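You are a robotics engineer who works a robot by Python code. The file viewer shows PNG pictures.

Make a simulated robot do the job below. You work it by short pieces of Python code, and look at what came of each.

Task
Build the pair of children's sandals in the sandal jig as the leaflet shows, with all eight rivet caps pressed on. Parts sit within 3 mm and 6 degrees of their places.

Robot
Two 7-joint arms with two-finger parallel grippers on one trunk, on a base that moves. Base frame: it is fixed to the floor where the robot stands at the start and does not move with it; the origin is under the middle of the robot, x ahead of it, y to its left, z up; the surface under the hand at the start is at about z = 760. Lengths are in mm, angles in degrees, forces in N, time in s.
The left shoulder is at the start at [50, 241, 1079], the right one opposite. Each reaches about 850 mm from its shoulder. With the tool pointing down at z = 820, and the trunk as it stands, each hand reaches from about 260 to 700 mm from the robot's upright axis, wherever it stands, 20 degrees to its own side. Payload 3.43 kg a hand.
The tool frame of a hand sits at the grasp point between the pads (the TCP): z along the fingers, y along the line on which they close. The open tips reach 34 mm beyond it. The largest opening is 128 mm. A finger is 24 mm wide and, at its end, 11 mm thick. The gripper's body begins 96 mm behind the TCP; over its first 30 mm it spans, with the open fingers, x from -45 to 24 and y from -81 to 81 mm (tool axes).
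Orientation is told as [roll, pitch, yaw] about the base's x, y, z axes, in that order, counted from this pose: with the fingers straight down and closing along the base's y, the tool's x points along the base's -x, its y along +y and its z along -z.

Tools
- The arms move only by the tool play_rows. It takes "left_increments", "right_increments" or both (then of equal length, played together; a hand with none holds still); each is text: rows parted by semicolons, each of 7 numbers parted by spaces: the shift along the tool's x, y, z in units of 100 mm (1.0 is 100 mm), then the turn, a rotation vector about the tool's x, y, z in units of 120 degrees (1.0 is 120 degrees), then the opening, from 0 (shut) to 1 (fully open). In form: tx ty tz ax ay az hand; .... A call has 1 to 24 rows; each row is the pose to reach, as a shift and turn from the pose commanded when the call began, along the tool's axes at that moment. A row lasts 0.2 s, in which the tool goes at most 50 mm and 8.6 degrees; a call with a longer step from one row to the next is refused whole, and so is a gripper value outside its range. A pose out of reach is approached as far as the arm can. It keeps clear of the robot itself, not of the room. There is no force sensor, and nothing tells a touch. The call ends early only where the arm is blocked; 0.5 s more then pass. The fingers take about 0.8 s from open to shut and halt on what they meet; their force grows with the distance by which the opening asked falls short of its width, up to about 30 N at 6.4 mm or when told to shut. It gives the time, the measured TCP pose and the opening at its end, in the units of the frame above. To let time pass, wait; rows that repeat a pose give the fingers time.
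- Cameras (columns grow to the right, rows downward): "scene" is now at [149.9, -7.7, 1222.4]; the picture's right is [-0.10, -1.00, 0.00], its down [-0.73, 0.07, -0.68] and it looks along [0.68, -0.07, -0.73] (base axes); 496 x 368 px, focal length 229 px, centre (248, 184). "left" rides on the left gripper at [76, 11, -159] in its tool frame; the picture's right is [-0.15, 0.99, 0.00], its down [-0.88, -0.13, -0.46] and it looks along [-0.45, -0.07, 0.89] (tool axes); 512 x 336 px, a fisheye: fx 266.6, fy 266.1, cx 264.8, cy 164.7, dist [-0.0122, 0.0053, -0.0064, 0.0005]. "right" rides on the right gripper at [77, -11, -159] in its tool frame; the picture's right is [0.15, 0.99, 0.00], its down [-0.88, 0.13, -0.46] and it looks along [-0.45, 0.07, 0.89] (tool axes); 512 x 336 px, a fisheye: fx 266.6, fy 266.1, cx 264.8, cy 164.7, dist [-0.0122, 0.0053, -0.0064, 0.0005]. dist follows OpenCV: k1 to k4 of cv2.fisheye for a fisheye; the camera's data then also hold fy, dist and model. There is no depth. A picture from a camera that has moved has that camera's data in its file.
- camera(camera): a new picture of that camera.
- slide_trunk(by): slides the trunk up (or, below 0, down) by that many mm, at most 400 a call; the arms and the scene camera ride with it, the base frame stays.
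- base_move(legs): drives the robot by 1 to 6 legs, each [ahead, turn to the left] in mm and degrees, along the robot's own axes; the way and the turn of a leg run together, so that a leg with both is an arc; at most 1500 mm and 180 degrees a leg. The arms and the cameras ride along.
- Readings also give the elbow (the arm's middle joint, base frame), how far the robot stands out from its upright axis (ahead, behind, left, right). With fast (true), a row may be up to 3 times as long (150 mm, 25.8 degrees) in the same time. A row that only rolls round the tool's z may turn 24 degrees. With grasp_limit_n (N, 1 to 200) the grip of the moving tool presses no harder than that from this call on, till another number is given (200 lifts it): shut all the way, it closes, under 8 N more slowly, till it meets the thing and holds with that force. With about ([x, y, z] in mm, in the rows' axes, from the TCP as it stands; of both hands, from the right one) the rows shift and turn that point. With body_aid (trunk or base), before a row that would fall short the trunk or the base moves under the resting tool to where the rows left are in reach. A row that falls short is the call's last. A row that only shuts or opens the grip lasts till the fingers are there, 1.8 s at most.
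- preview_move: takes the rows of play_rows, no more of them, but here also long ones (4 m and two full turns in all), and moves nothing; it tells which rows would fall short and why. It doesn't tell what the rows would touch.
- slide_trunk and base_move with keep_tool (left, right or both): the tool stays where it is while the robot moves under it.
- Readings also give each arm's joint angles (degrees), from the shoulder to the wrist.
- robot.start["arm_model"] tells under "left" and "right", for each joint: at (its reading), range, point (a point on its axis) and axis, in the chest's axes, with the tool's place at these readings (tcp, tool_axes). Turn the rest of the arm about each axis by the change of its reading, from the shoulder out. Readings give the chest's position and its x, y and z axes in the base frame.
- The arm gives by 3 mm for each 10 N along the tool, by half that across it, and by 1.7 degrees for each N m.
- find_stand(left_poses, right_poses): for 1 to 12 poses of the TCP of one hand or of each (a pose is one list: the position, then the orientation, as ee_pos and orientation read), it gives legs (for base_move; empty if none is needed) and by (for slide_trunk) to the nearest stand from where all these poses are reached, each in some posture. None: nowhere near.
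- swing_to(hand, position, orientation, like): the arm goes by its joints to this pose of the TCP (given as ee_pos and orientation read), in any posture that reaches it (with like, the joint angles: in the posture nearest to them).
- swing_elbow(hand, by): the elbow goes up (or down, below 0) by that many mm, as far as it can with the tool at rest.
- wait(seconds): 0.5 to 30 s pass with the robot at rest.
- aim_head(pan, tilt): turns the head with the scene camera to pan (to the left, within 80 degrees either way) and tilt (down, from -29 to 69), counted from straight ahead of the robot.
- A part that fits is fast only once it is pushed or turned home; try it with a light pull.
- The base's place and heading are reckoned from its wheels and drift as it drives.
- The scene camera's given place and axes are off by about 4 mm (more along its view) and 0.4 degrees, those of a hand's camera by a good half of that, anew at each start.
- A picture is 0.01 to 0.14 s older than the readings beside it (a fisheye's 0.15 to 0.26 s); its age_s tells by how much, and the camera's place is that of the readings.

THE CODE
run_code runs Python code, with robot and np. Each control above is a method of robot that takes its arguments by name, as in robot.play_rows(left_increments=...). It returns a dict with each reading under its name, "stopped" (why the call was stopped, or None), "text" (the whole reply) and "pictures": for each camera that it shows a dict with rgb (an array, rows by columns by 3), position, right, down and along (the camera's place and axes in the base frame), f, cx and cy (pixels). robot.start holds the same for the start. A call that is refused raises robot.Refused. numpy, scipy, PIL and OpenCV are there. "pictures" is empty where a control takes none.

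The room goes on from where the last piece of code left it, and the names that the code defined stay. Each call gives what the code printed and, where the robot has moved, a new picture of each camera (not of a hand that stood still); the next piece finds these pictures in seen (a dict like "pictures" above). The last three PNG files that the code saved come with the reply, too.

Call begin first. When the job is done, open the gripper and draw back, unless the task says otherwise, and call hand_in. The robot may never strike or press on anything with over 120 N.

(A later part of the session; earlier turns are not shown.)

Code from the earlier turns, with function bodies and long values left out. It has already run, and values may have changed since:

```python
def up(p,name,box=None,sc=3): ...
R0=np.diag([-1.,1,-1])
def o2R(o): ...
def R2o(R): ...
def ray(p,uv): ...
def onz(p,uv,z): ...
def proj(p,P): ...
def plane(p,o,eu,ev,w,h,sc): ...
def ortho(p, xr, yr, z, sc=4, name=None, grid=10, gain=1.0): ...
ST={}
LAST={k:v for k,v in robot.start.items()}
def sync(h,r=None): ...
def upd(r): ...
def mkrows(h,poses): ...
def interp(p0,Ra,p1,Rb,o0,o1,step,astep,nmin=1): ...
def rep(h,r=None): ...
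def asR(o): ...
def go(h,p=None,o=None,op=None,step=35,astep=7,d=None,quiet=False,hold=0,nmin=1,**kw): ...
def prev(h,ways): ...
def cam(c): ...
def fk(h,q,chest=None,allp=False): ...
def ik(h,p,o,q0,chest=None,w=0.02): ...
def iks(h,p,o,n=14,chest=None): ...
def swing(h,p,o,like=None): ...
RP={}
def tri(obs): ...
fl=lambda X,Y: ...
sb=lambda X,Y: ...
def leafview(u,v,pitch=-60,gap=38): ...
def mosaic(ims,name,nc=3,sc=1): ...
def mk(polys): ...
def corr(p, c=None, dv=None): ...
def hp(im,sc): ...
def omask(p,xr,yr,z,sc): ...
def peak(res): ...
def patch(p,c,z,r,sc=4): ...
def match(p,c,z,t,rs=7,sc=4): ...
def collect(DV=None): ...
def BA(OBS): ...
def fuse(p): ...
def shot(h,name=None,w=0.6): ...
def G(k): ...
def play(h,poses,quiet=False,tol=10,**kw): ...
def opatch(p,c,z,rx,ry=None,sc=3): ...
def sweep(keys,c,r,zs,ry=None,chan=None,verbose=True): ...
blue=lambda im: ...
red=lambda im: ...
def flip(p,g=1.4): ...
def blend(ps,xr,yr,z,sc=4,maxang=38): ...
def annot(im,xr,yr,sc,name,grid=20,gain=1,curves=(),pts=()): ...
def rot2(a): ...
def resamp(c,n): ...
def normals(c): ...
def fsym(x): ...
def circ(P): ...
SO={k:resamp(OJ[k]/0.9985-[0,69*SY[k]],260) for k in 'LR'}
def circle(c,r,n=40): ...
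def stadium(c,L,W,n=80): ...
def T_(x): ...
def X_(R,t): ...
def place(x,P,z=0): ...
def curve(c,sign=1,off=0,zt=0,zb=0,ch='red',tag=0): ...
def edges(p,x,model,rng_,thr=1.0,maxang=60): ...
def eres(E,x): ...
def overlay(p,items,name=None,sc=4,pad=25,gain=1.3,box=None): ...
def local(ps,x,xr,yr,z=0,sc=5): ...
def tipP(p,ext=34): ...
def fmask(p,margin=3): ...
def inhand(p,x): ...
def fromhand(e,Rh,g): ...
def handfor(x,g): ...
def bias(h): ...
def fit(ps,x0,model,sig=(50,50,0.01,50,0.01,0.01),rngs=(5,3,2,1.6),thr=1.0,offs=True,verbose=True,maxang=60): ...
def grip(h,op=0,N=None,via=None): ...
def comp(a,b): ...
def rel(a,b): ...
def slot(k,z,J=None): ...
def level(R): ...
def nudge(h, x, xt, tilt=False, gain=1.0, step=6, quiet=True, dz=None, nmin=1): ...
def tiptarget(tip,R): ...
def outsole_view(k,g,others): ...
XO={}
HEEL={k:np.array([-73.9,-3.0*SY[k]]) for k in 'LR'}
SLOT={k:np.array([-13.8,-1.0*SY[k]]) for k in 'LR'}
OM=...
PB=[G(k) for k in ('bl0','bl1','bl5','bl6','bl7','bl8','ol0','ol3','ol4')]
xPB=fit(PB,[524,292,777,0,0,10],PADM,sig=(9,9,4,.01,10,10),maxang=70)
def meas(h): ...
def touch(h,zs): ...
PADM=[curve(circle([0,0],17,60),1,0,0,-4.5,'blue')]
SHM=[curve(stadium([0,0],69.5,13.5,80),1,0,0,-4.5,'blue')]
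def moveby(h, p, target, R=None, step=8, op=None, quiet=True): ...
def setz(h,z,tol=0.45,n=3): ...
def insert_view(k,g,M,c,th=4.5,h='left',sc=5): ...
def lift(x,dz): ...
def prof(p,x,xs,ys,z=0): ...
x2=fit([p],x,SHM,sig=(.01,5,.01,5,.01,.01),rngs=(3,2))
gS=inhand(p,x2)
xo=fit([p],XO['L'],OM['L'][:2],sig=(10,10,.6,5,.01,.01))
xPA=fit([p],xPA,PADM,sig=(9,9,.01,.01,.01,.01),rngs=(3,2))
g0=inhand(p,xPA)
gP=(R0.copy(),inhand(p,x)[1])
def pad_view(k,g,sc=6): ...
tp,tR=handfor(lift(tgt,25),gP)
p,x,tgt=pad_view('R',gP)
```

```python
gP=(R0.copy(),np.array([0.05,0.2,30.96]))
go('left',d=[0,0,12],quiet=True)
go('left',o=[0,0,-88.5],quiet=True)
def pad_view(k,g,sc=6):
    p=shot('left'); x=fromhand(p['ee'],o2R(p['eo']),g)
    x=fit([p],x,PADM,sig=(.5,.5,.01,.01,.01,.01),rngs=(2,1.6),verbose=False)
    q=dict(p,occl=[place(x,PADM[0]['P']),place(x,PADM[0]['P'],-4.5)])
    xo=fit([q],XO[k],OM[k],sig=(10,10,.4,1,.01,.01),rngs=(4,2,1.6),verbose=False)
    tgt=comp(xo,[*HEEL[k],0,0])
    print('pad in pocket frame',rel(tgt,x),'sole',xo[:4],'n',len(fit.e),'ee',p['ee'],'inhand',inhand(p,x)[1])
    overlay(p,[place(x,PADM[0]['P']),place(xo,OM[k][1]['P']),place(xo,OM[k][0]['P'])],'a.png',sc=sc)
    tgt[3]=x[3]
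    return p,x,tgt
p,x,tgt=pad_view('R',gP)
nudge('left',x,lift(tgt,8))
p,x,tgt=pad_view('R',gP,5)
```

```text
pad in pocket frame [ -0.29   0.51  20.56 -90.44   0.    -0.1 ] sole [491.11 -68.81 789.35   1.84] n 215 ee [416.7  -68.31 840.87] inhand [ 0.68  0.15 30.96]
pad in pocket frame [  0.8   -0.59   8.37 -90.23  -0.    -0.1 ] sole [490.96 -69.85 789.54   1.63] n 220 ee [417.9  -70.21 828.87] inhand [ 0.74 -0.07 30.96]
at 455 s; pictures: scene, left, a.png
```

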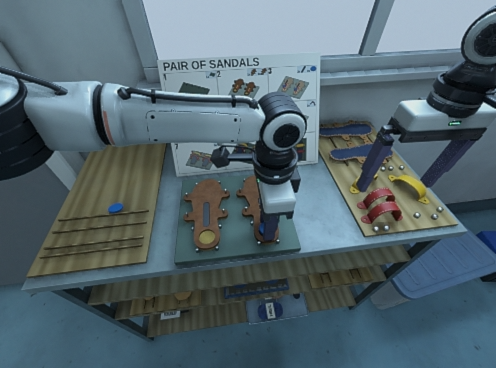

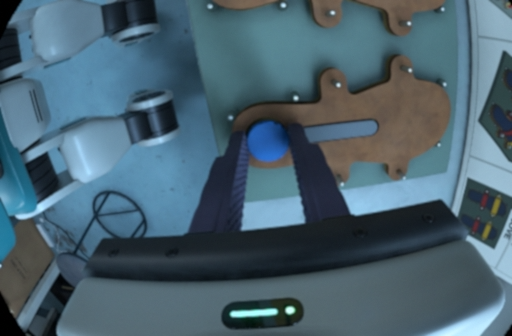

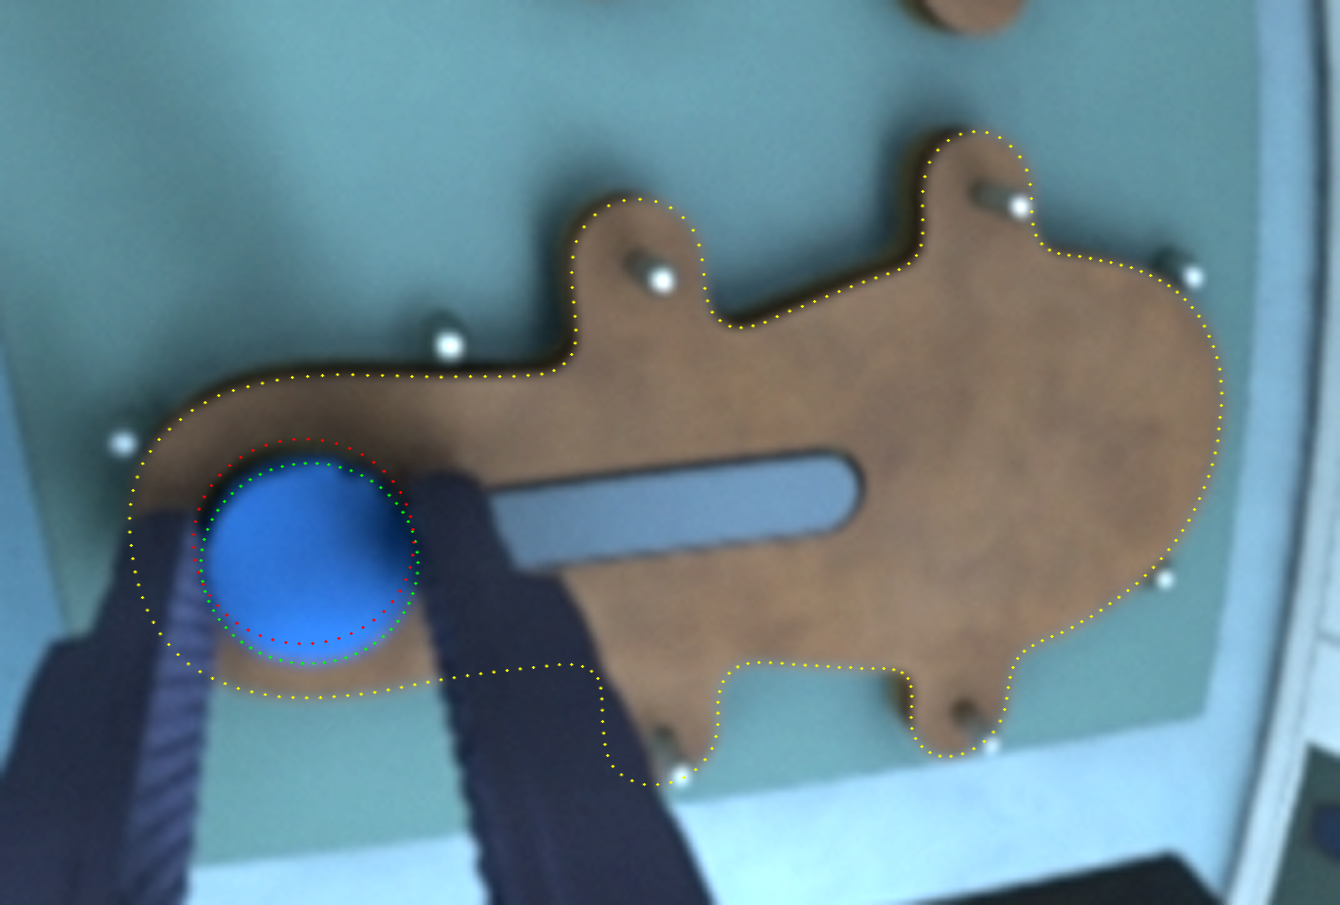

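```python
nudge('left',x,lift(tgt,6),gain=0.8,step=3)
p,x,tgt=pad_view('R',gP,5)
if np.hypot(*(x-tgt)[:2])>0.7:
    nudge('left',x,lift(tgt,6),gain=0.8,step=3); p,x,tgt=pad_view('R',gP,5)
nudge('left',x,lift(tgt,3.1),gain=0.7,step=2,quiet=False)
p,x,tgt=pad_view('R',gP,5)
```

```text
pad in pocket frame [  0.34  -0.27   4.73 -90.24   0.    -0.1 ] sole [490.84 -69.41 789.18   1.64] n 227 ee [417.05 -68.81 824.87] inhand [ 0.07  0.18 30.96]
left pos [418.  -67.7 824.5] ori [0.0, -0.1, -88.6] open 32.7 err [ 1.08  0.1  -0.24] J [94.4, 0.2, -101.2, 83.8, 95.6, -79.3, -5.9] elb [356.2, 221.7, 1112.5]
pad in pocket frame [ -0.06  -0.09   4.06 -90.18  -0.    -0.1 ] sole [491.71 -69.06 789.45   1.58] n 227 ee [417.6  -68.61 824.47] inhand [ 0.47  0.1  30.96]
at 457 s; pictures: scene, left, a.png
```

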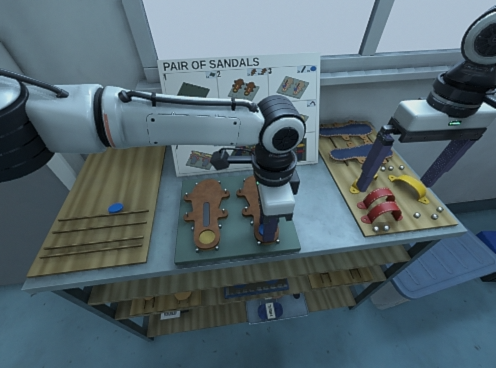

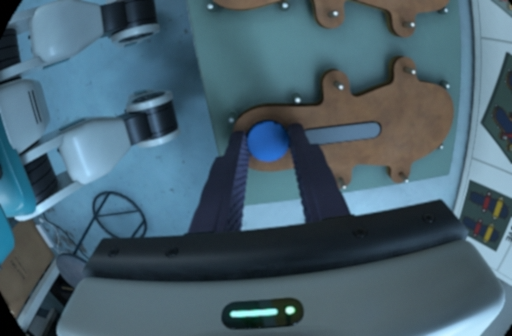

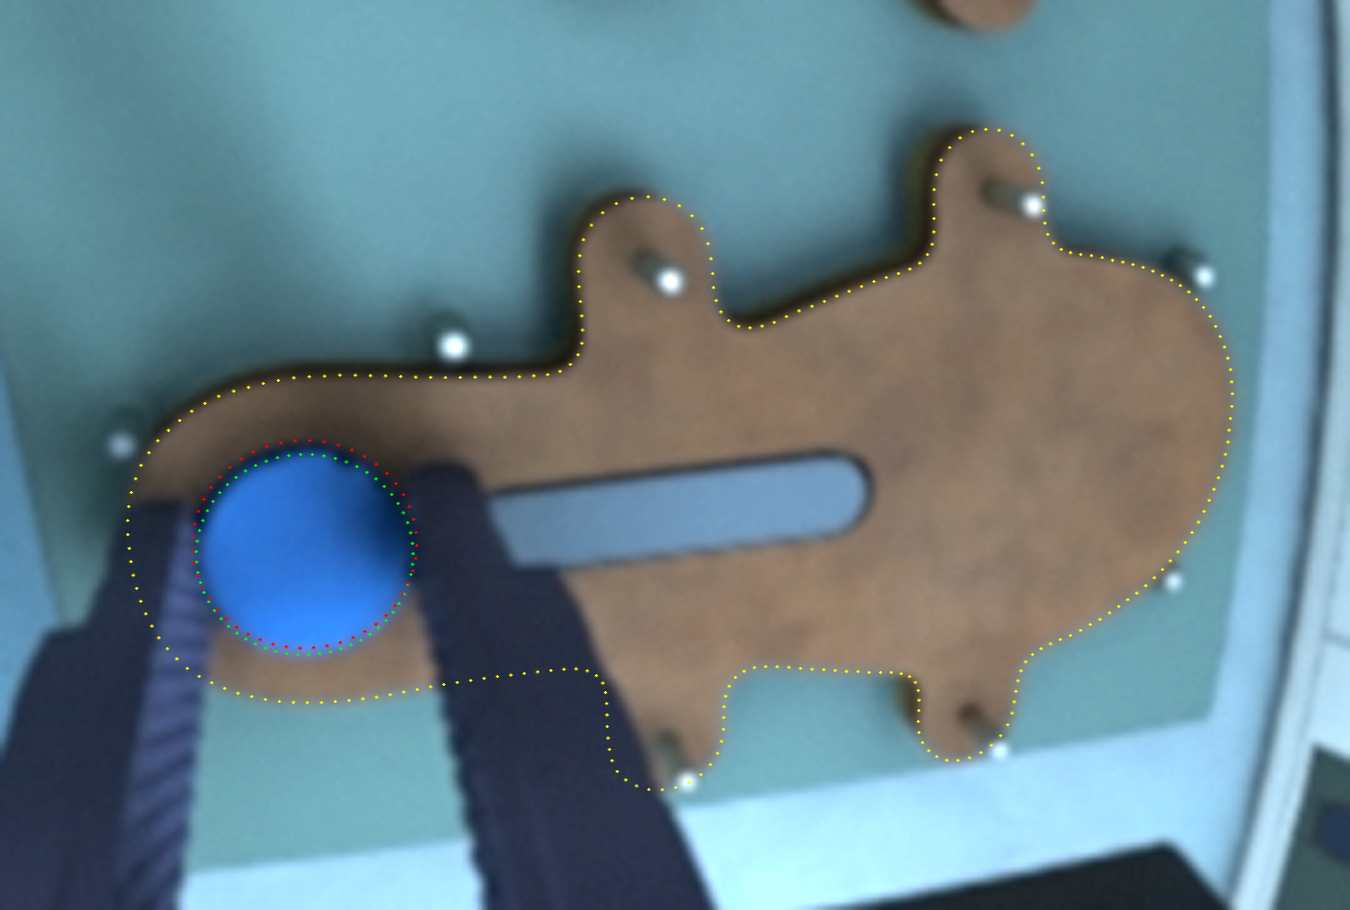

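```python
grip('left',42)
go('left',d=[0,0,28],step=8,quiet=True)
go('left',op=90,quiet=True)
p=shot('left'); xo=fit([p],XO['R'],OM['R'],sig=(10,10,.6,5,.01,.01)); tgt=comp(xo,[*HEEL['R'],0,0])
x=fit([p],tgt,PADM,sig=(5,5,.01,.01,.01,.01),rngs=(3,2)); print(rel(tgt,x))
overlay(p,[place(xo,OM['R'][1]['P']),place(xo,OM['R'][2]['P'])],'b.png',sc=6)
PB2=[]
for yw in (-88,0,88):
    go('left',[xPB[0],xPB[1],850],[0,0,yw],op=70,quiet=True); PB2.append(shot('left'))
xPB=fit(PB+PB2,xPB,PADM,sig=(9,9,4,.01,10,10),maxang=70)
fit(PB2,xPB,PADM,sig=(9,9,4,.01,10,10),maxang=70)
Rg=o2R([0,10,2])
go('left',np.array(xPB[:3])-Rg[:,2]*50,Rg,op=50,quiet=True)
p=shot('left'); x=fit([p],xPB,PADM,sig=(9,9,.01,.01,.01,.01)); print(inhand(p,x))
overlay(p,[place(x,PADM[0]['P']),tipP(p)],'a.png',sc=6);
```

```text
left opening 41.8
pose [491.46 -70.53 789.8    1.59   0.     0.  ] offs [0.41] n 292 med|e| 0.27 in 0.87
pose [417.54 -69.79 789.8    1.59   0.     0.  ] offs [0.04] n 60 med|e| 0.16 in 1.00
[ 0.03 -0.21  0.    0.    0.   -0.  ]
pose [523.93 293.56 778.26  -0.    -1.67  11.53] offs [-0.28] n 598 med|e| 0.47 in 0.69
pose [524.13 293.65 779.78  -0.    -2.71  16.04] offs [-0.11] n 179 med|e| 0.31 in 0.82
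pose [524.63 294.12 778.26  -0.    -1.67  11.53] offs [-0.34] n 60 med|e| 0.15 in 0.93
(array([[-1.  , -0.03, -0.03],
       [-0.03,  1.  ,  0.02],
       [ 0.03,  0.02, -1.  ]]), array([ 0.14,  0.95, 49.88]))
at 476 s; pictures: scene, left, b.png, a.png
```

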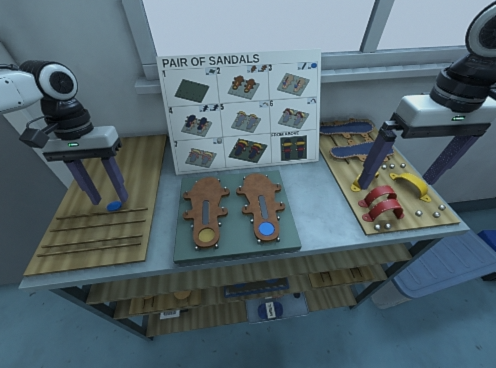

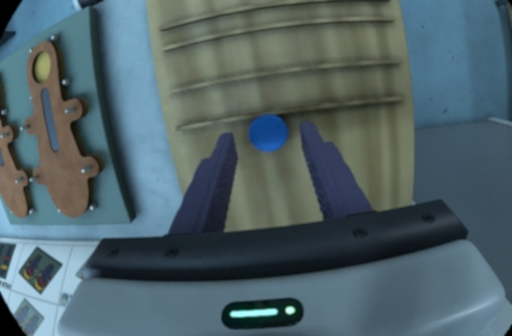

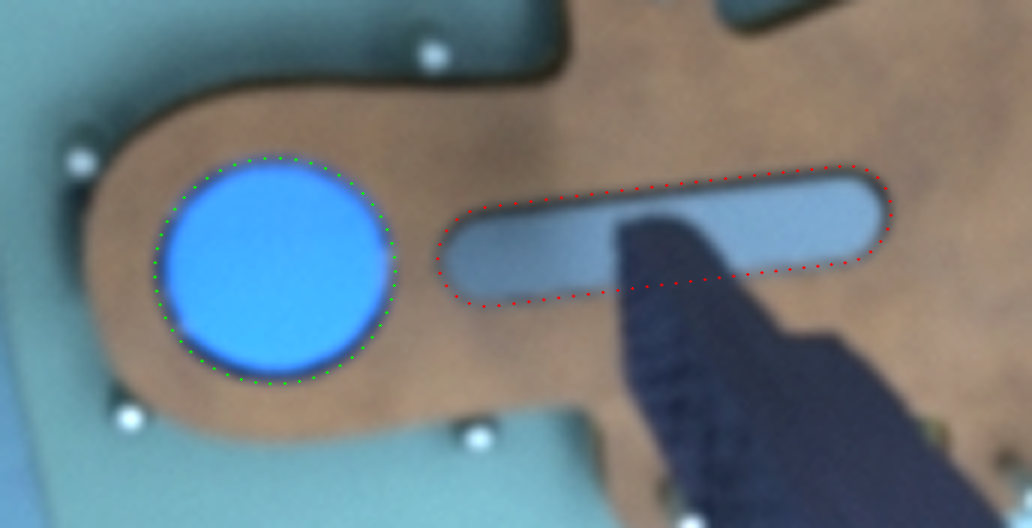

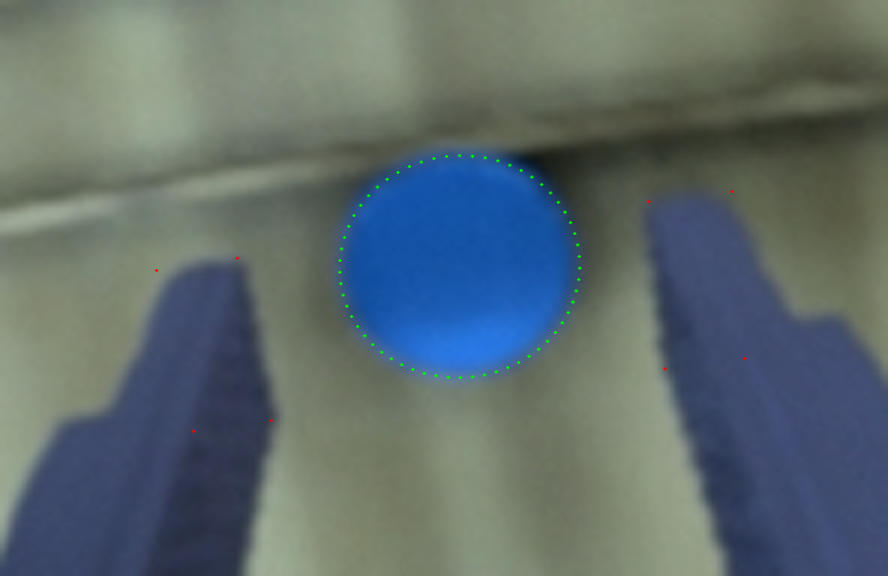

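```python
xPB[2]=777.6; xPB[4]=-0.4; xPB[5]=10.5
x=fit([p],xPB,PADM,sig=(9,9,.01,.01,.01,.01))
moveby('left',p,x[:3]-Rg[:,2]*37,step=5)
p=shot('left'); x=fit([p],x,PADM,sig=(9,9,.01,.01,.01,.01)); print(inhand(p,x)[1])
moveby('left',p,x[:3]-Rg[:,2]*31,step=3)
p=shot('left'); x=fit([p],x,PADM,sig=(9,9,.01,.01,.01,.01)); g0=inhand(p,x); print(g0[1])
if abs(g0[1][2]-31)>0.7:
    moveby('left',p,x[:3]-Rg[:,2]*31,step=3); p=shot('left'); x=fit([p],x,PADM,sig=(9,9,.01,.01,.01,.01)); g0=inhand(p,x); print(g0[1])
grip('left',0,10)
go('left',d=-Rg[:,2]*45,step=8,quiet=True)
go('left',[470,230,855],[0,0,0],quiet=True)
p=shot('left'); x=fit([p],fromhand(p['ee'],o2R(p['eo']),g0),PADM,sig=(5,5,.01,.01,.01,.01),rngs=(3,2)); gP=(R0.copy(),inhand(p,x)[1]); print(gP[1],LAST['left_opening'])
overlay(p,[place(x,PADM[0]['P']),tipP(p)],'a.png',sc=6);
```

```text
pose [524.67 294.03 777.6   -0.    -0.4   10.5 ] offs [-0.31] n 60 med|e| 0.17 in 0.92
pose [523.87 294.54 777.6   -0.    -0.4   10.5 ] offs [-0.01] n 60 med|e| 0.22 in 0.85
[ 0.32 -0.27 36.93]
pose [524.46 293.52 777.6   -0.    -0.4   10.5 ] offs [0.07] n 60 med|e| 0.27 in 0.83
[-0.74 -0.38 30.8 ]
left opening 32.7
pose [470.   230.29 824.37  -1.87  -0.01   0.71] offs [-0.85] n 30 med|e| 0.16 in 0.93
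[-1.12 -0.01 30.8 ] 32.7
at 486 s; pictures: scene, left, a.png
```

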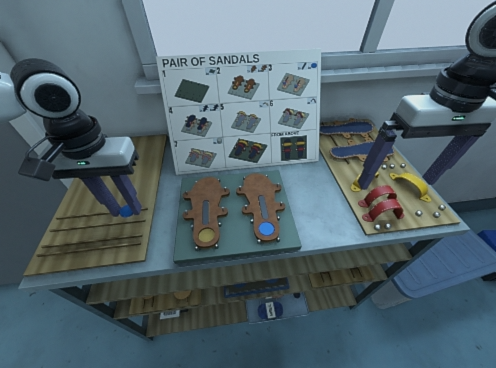

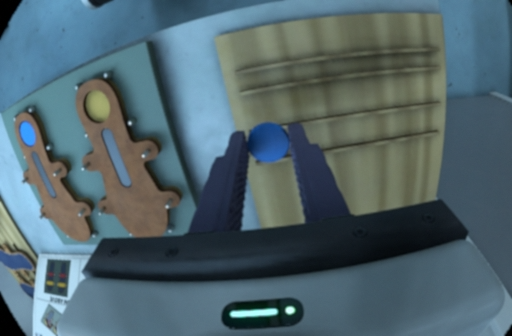

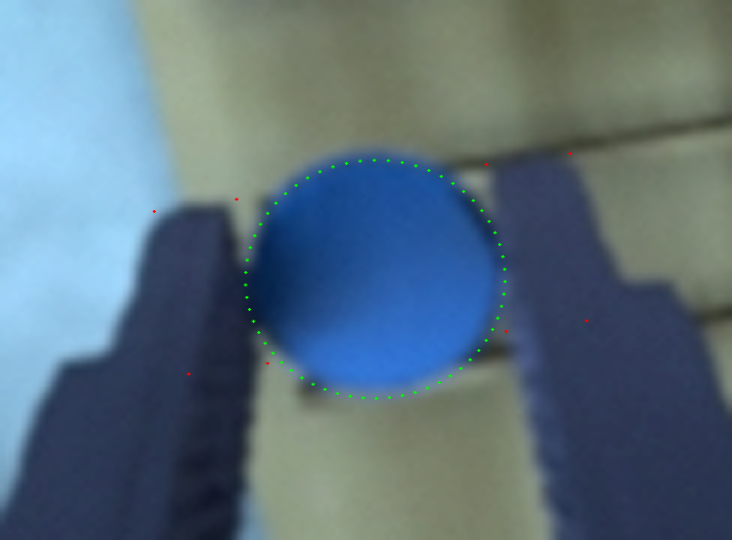

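```python
gP=(R0.copy(),np.array([-0.8,0.2,30.8]))
for k in 'LR': XO[k][2]=789.8
tgt=comp(XO['L'],[*HEEL['L'],0,0]); tgt[3]=-88.5
tp,tR=handfor(lift(tgt,22),gP)
go('left',[tp[0],tp[1],858],level(tR),quiet=True)
go('left',tp,step=10,quiet=True)
p,x,tgt=pad_view('L',gP,5)
nudge('left',x,lift(tgt,8))
p,x,tgt=pad_view('L',gP,5)
for i in range(2):
    if np.hypot(*(x-tgt)[:2])>0.6:
        nudge('left',x,lift(tgt,7),gain=0.8,step=3); p,x,tgt=pad_view('L',gP,5)
nudge('left',x,lift(tgt,3.5),gain=0.7,step=2,quiet=False)
p,x,tgt=pad_view('L',gP,5)
```

```text
pad in pocket frame [ -0.82  -0.97  22.61 -89.77  -0.1   -0.  ] sole [488.21  67.39 789.6    1.37] n 234 ee [413.75  62.26 843.01] inhand [-0.63 -0.11 30.8 ]
pad in pocket frame [  0.13   0.67   7.87 -89.72  -0.1   -0.  ] sole [488.24  67.67 789.74   1.32] n 219 ee [414.45  64.26 828.41] inhand [-0.62  0.13 30.8 ]
pad in pocket frame [  0.08  -0.26   6.63 -89.74  -0.1   -0.  ] sole [488.47  67.19 789.73   1.34] n 217 ee [414.8   62.86 827.16] inhand [-0.64 -0.01 30.8 ]
left pos [414.5  65.2 824.2] ori [-0.1, 0.0, -88.4] open 32.7 err [-1.06  0.45  0.2 ] J [95.7, 24.2, -101.6, 104.0, 93.0, -79.8, -9.4] elb [338.2, 350.6, 1114.8]
pad in pocket frame [  0.13  -0.68   3.78 -89.77  -0.1   -0.  ] sole [487.71  69.14 789.52   1.37] n 219 ee [413.95  64.41 824.11] inhand [-0.71  0.13 30.8 ]
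at 494 s; pictures: scene, left, a.png
```

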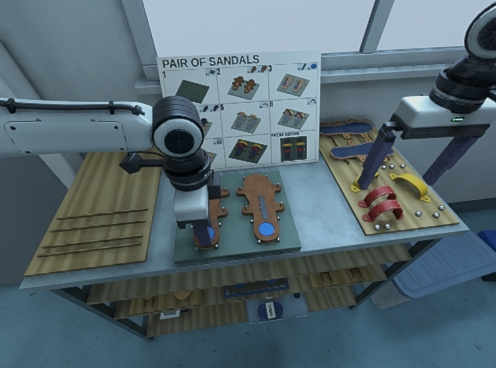

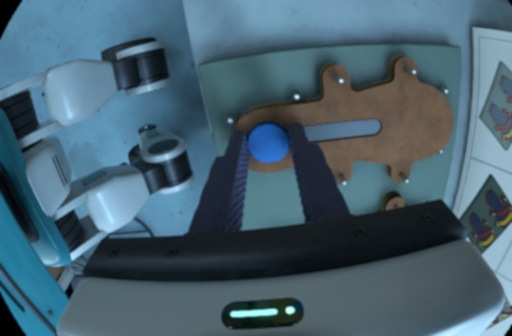

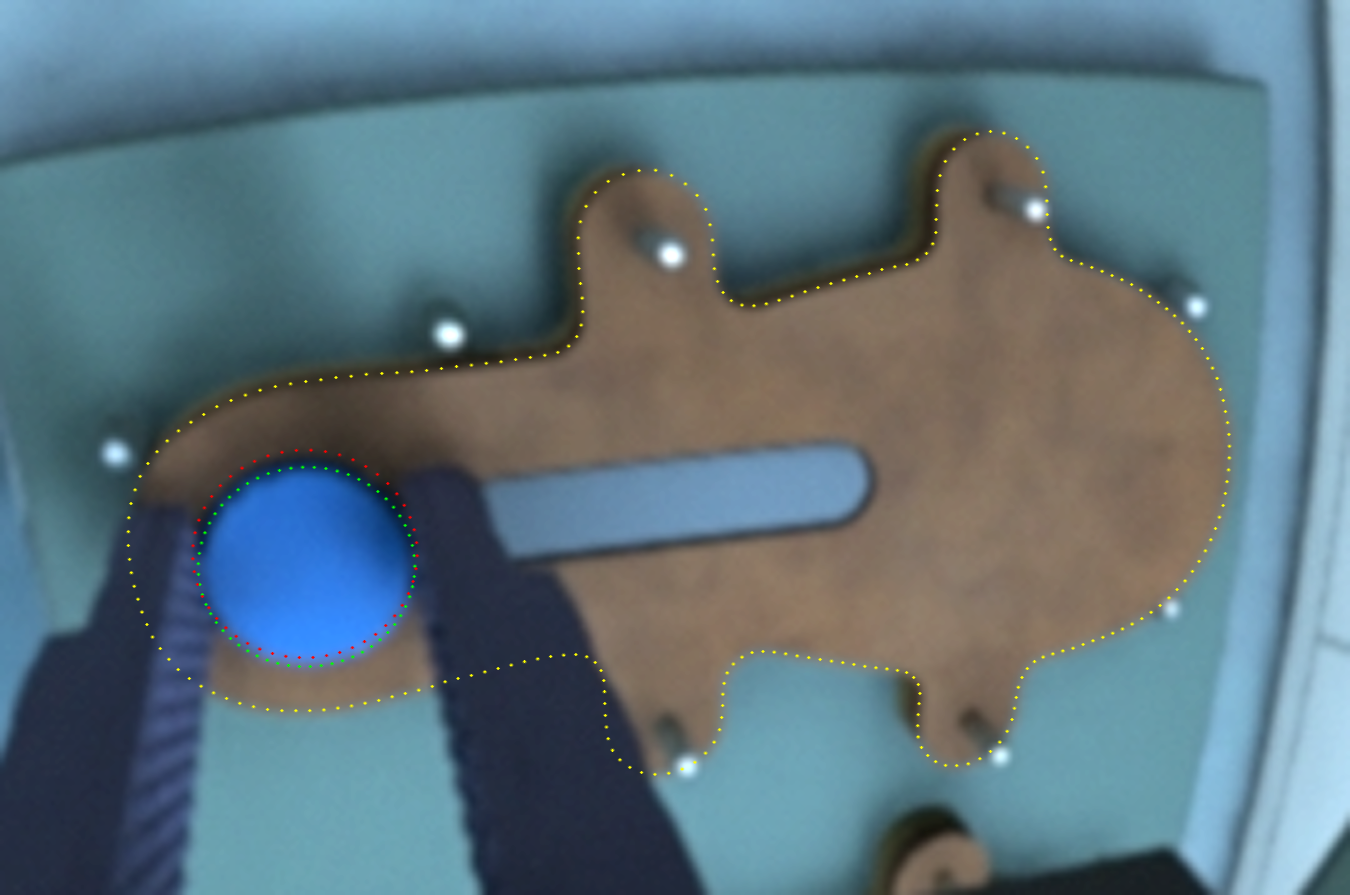

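```python
nudge('left',x,lift(tgt,3.5),gain=0.9,dz=0)
p,x,tgt=pad_view('L',gP,5)
grip('left',42)
go('left',d=[0,0,45],step=8,quiet=True)
go('left',[420,340,930],[0,0,0],op=128,quiet=True)
go('right',[470,-150,900],[0,-20,0],op=128,quiet=True)
V=[([540,-66,850],[0,-50,0]),([540,66,850],[0,-50,0])]
for i,(pp,oo) in enumerate(V):
    go('right',pp,oo,quiet=True); shot('right','fl%d'%i)
go('right',[470,30,855],[0,-50,80],quiet=True); shot('right','fl2')
go('right',[470,-100,900],[0,0,0],quiet=True)
mosaic([flip(RP['fl%d'%i],1.15)[70:,90:420] for i in (0,1)],'a.png',nc=1,sc=4)
mosaic([flip(RP['fl%d'%i],1.15)[50:,30:480] for i in (2,)],'b.png',nc=1,sc=3.3)
```

```text
pad in pocket frame [  0.1   -0.06   3.83 -89.68  -0.1   -0.  ] sole [488.5   67.1  789.53   1.28] n 216 ee [414.8   63.71 824.16] inhand [-1.31  0.01 30.8 ]
left opening 41.4
STOPPED None ['right hand out of reach, approached as far as the arm can: row 6 (row 6: joint 3, 7 at its end (1 is at the shoulder); short by 5.0 mm and 4.0 degrees)']
right pos [471.2 -19.3 872.8] ori [10.8, -30.5, 43.9] open 128.1 err [  1.2  80.7 -27.2] J [133.0, 13.9, -147.3, 109.9, -29.7, 12.8, 170.4] elb [284.6, -304.2, 1279.7]
Traceback (most recent call last):
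  File "code60", line 12, in <module>
    go('right',[470,-100,900],[0,0,0],quiet=True)
    ~~^^^^^^^^^^^^^^^^^^^^^^^^^^^^^^^^^^^^^^^^^^^
  File "code3", line 47, in go
    return play(h,ps,quiet=quiet,**kw)
  File "code21", line 12, in play
    print('STOPPED',r['stopped'],[l for l in r['text'].split('\n') if 'reach' in l or 'short' in l or 'block' in l]); rep(h); sync(h); raise RuntimeError('stopped')
                                                                                                                                       ^^^^^^^^^^^^^^^^^^^^^^^^^^^^^
RuntimeError: stopped
at 511 s; pictures: scene, right, left, a.png
```

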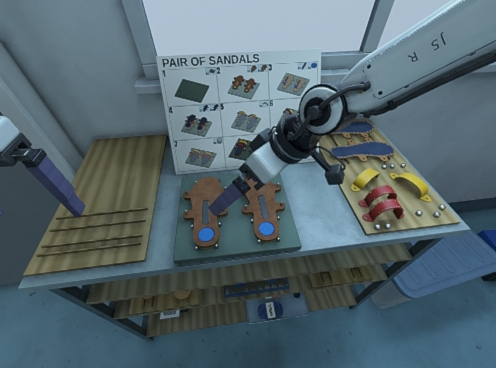

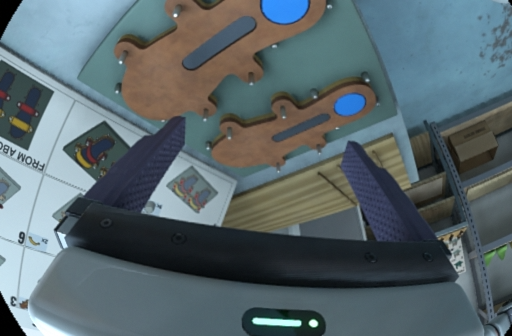

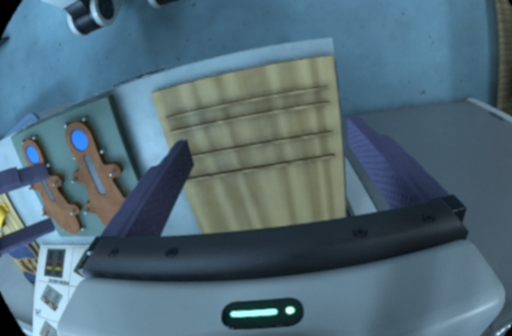

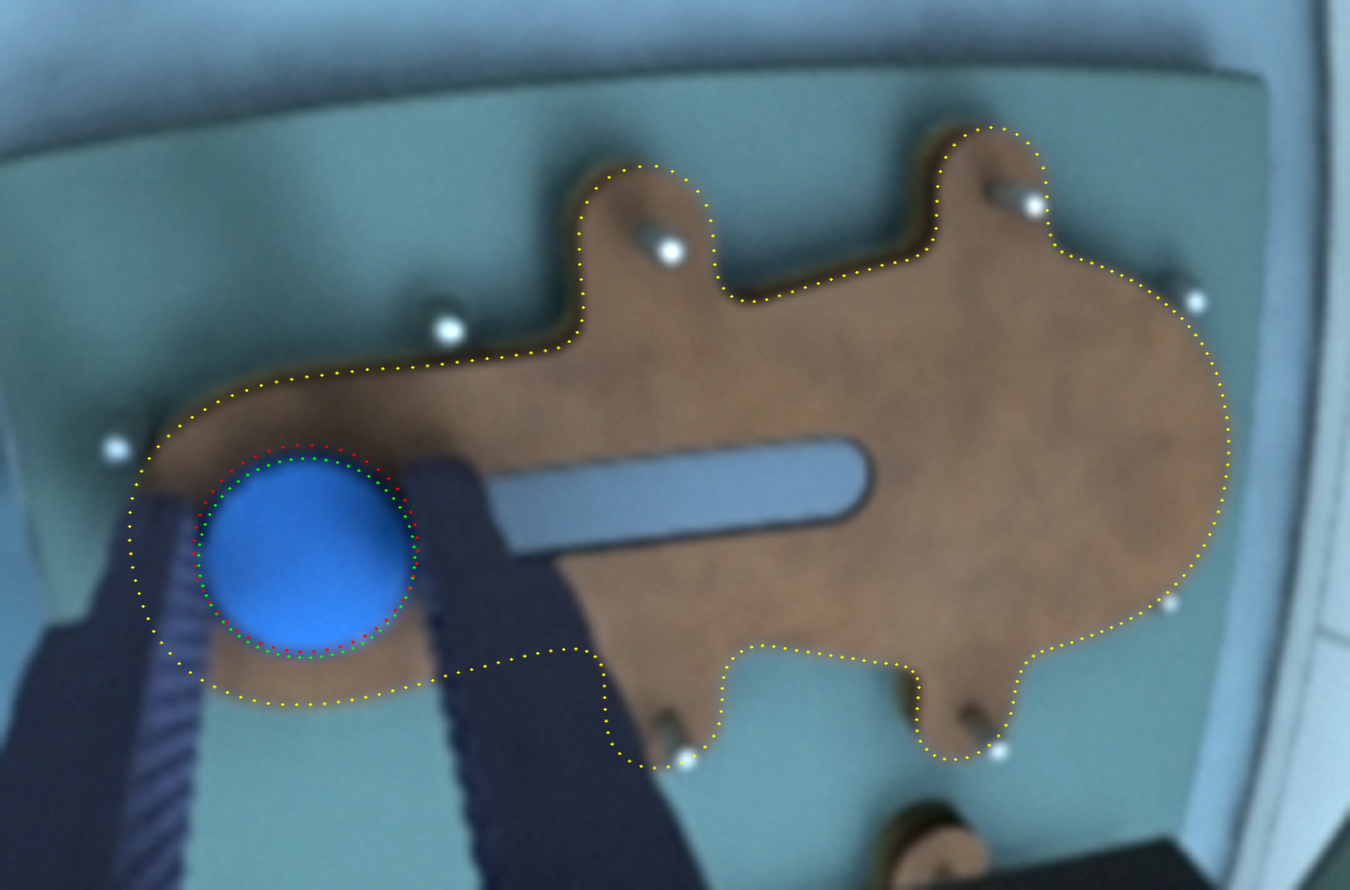

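```python
mosaic([flip(RP['fl%d'%i],1.15)[70:,90:420] for i in (0,1)],'a.png',nc=1,sc=4)
mosaic([flip(RP['fl%d'%i],1.15)[50:,30:480] for i in (2,)],'b.png',nc=1,sc=3.3)
print(RP['fl2']['q'],RP['fl1']['q'])
for tgt_,o in [([440,-60,990],[0,-45,70]),([440,-60,990],R2o(ST['right']['R'])),([420,-100,1000],[0,-60,80])]:
    prev('right',[(tgt_,o)])
```

```text
[ 116.1   21.1 -140.9  103.7   28.9   13.    70.4] [  98.2   -2.6 -113.6   94.1   45.5  -76.9  111.3]
every row is in reach
every row is in reach
every row is in reach
at 511 s; pictures: scene, a.png, b.png
```

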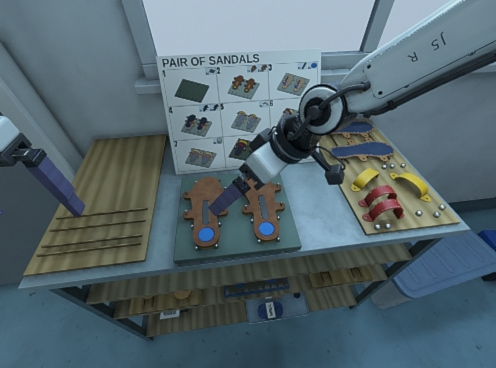

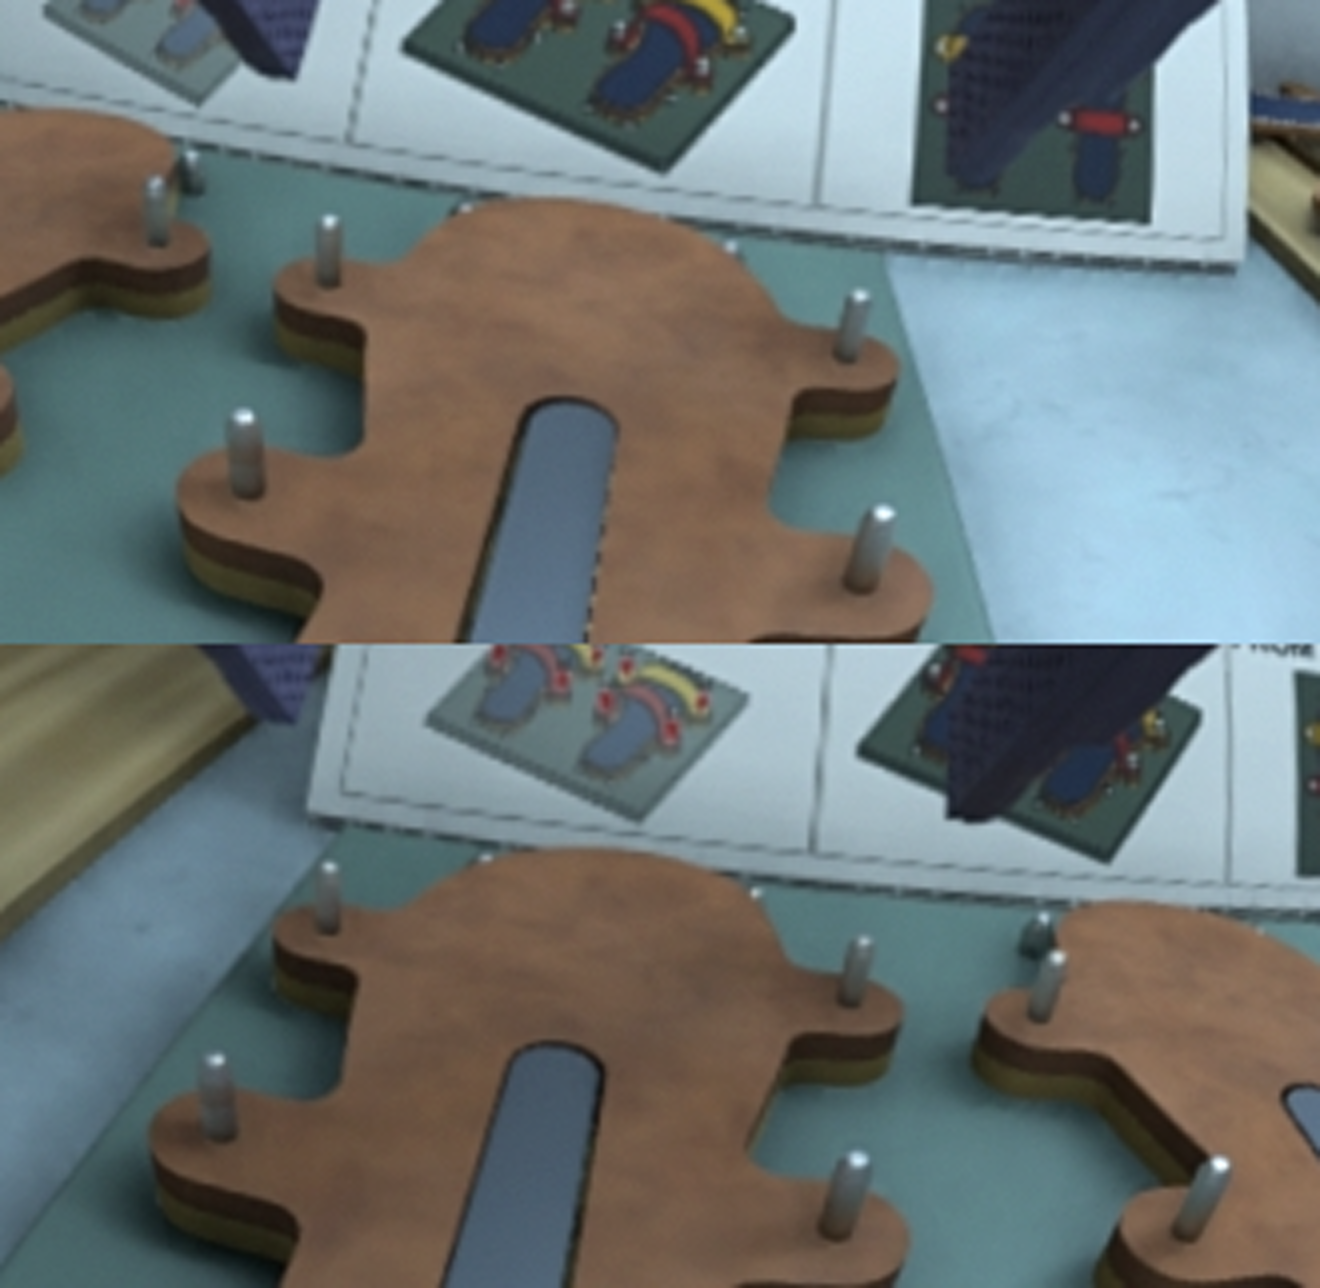

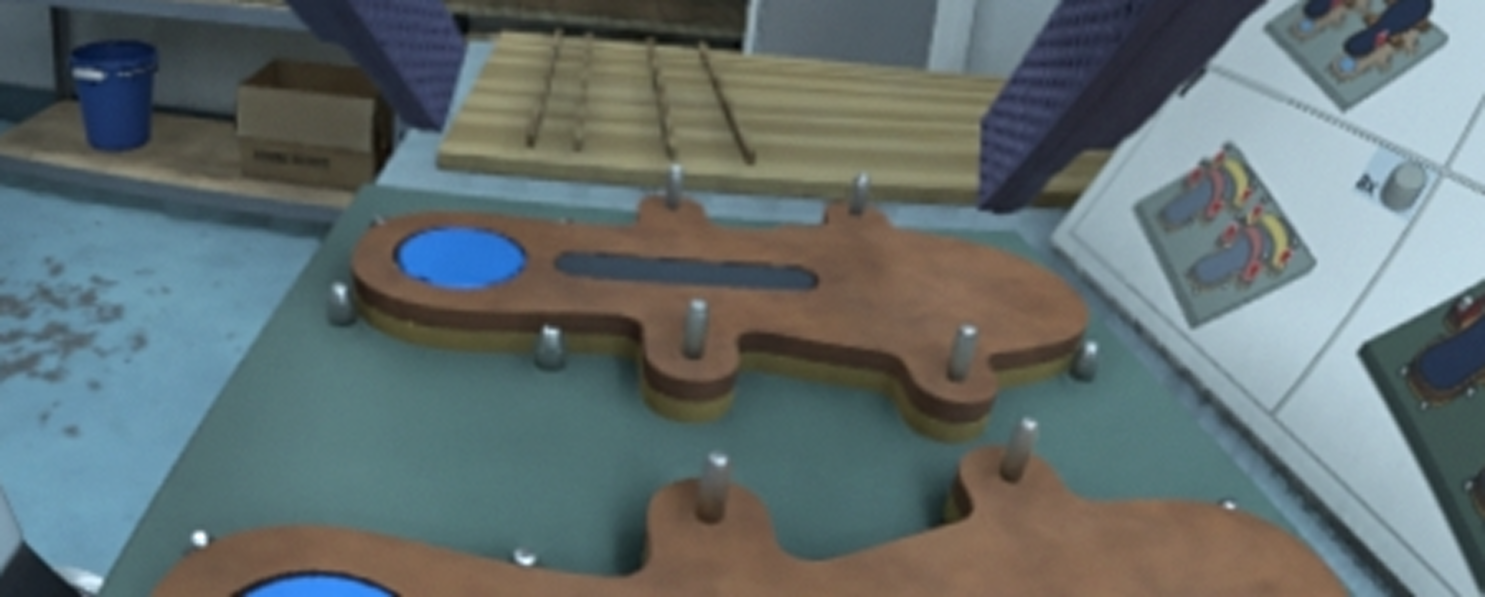

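```python
shot('right','fl3')
go('right',[430,-80,1010],[0,-50,70])
q,e,m=ik('right',np.array([430,-250,1000.]),[0,0,30],np.array([105,45,-100,100,100,-90,20.])); print(q,e,m)
swing('right',[430,-250,1000],[0,0,30],q)
go('right',[400,-200,950],[0,0,90]); shot('right','kn0')
go('right',[400,-50,950],[0,0,90]); shot('right','kn1')
go('right',[420,-300,950],[0,0,45])
mosaic([RP['kn0']['rgb'][:240,250:],RP['kn1']['rgb'][:240,250:]],'a.png',nc=2,sc=3)
r=robot.find_stand(right_poses=[[677,-395,812,0,0,-88],[490,68,830,0,0,0],[400,-320,810,0,0,0]]); print(r['text'])
```

```text
right pos [ 429.9  -82.2 1010.1] ori [-0.1, -50.0, 70.3] open 128.1 err [-0.1 -2.2  0.1] J [142.4, 52.1, -136.6, 122.5, -38.4, 27.8, 145.4] elb [184.1, -478.8, 1236.7]
[ 120.53   51.46 -101.55  103.75  111.23  -97.75   21.84] 0.009835393650758622 17.245138746288276
right pos [ 429.7 -250.9 1000.6] ori [-0.2, 0.0, 30.3] open 128.1 err [-0.3 -0.9  0.6] J [117.1, 51.9, -97.1, 104.0, 109.5, -99.8, 22.4] elb [233.7, -474.1, 1175.0]
right pos [ 400.  -200.1  949.4] ori [-0.2, 0.0, 90.2] open 128.1 err [ 0.  -0.1 -0.6] J [109.3, 49.1, -94.1, 114.1, 105.6, -94.3, -25.0] elb [257.1, -460.6, 1157.6]
right pos [399.7 -49.1 950.9] ori [-0.1, 0.2, 89.9] open 128.1 err [-0.3  0.9  0.9] J [108.2, 22.5, -92.4, 103.1, 107.2, -90.8, -9.6] elb [329.3, -338.7, 1177.2]
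right pos [ 419.9 -302.3  949.7] ori [0.1, -0.1, 44.9] open 128.1 err [-0.1 -2.3 -0.3] J [112.0, 62.0, -98.8, 109.0, 103.1, -96.6, 1.9] elb [202.2, -505.9, 1143.7]
legs: [[0.0, 45.0], [106.1, 0.0], [0.0, -15.0]]
by: 0.0
at 524 s; pictures: scene, right, a.png
```

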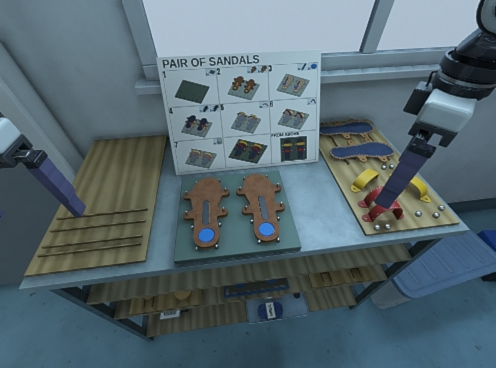

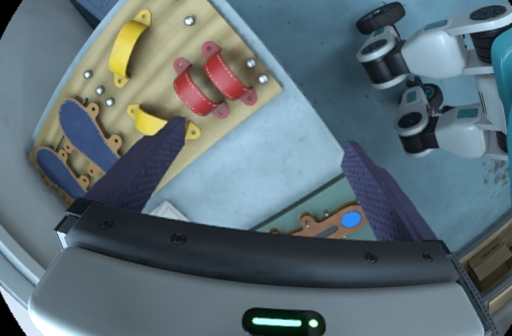

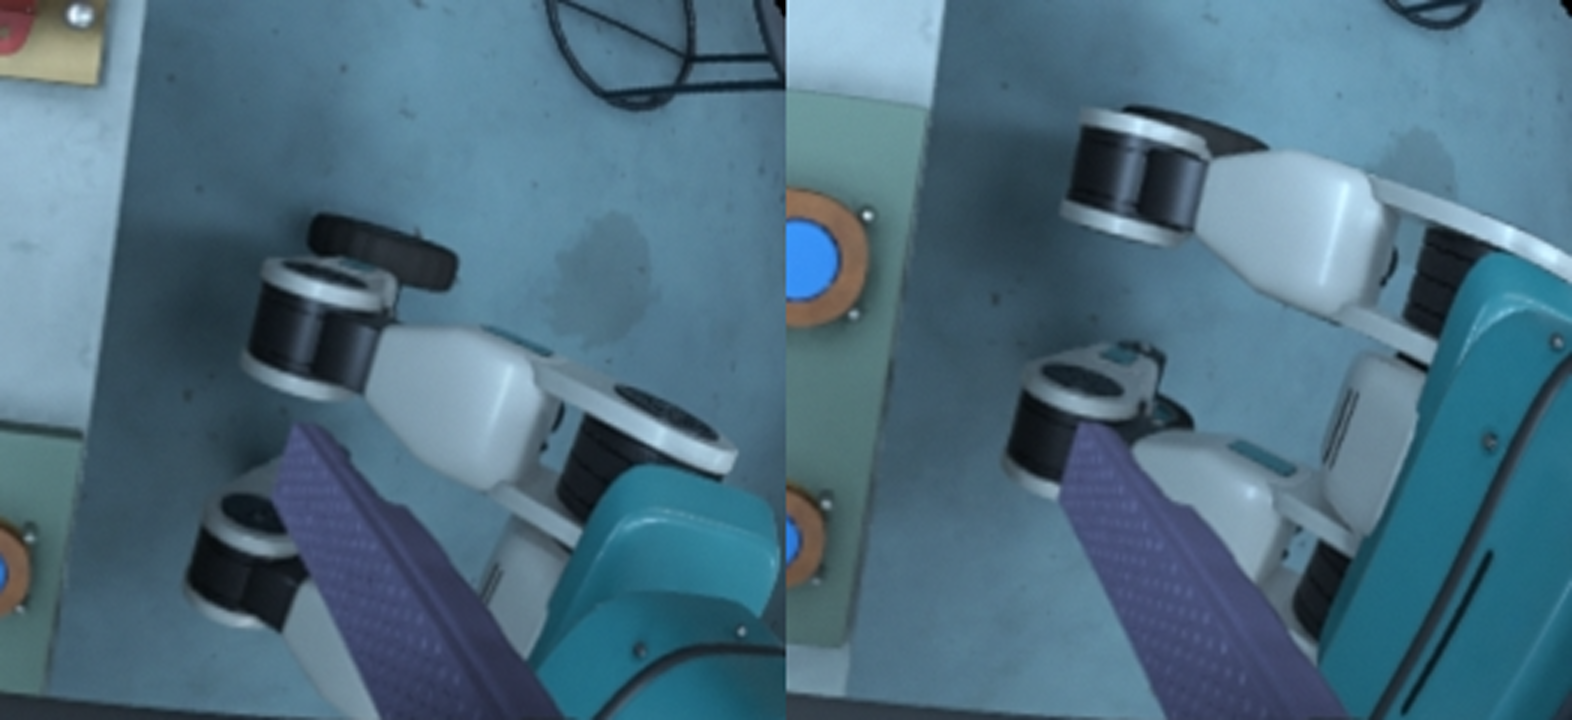

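```python
f0=lambda X,Y:(250+(X-1)/3,(Y-1)/3); f1=lambda X,Y:(250+(X-787)/3,(Y-1)/3)
for a,b in [((243,355),(1062,212)),((263,268),(1080,120)),((187,580),(1003,462)),((308,232),(1128,108))]:
    print(tri([(G('kn0'),f0(*a)),(G('kn1'),f1(*b))]))
PI=[G(k) for k in ('br3','br4','br5','br6','br7')]
IM={k:[curve(SO[k],1,0.0,0,-5,'rb',0)] for k in 'LR'}
im=blend([G('br5'),G('br6'),G('br4')],(600,850),(-510,-280),781,5,maxang=50)
annot(im,(600,850),(-510,-280),5,'a.png',gain=1.2);
```

```text
(array([185.55, -79.44, 356.62]), array([0.7, 0.7]))
(array([ 188.6 , -171.46,  364.02]), array([0.39, 0.39]))
(array([184.29, 186.3 , 361.59]), array([0.6, 0.6]))
(array([ 107.85, -206.13,  249.56]), array([4.75, 4.75]))
at 524 s; pictures: a.png
```

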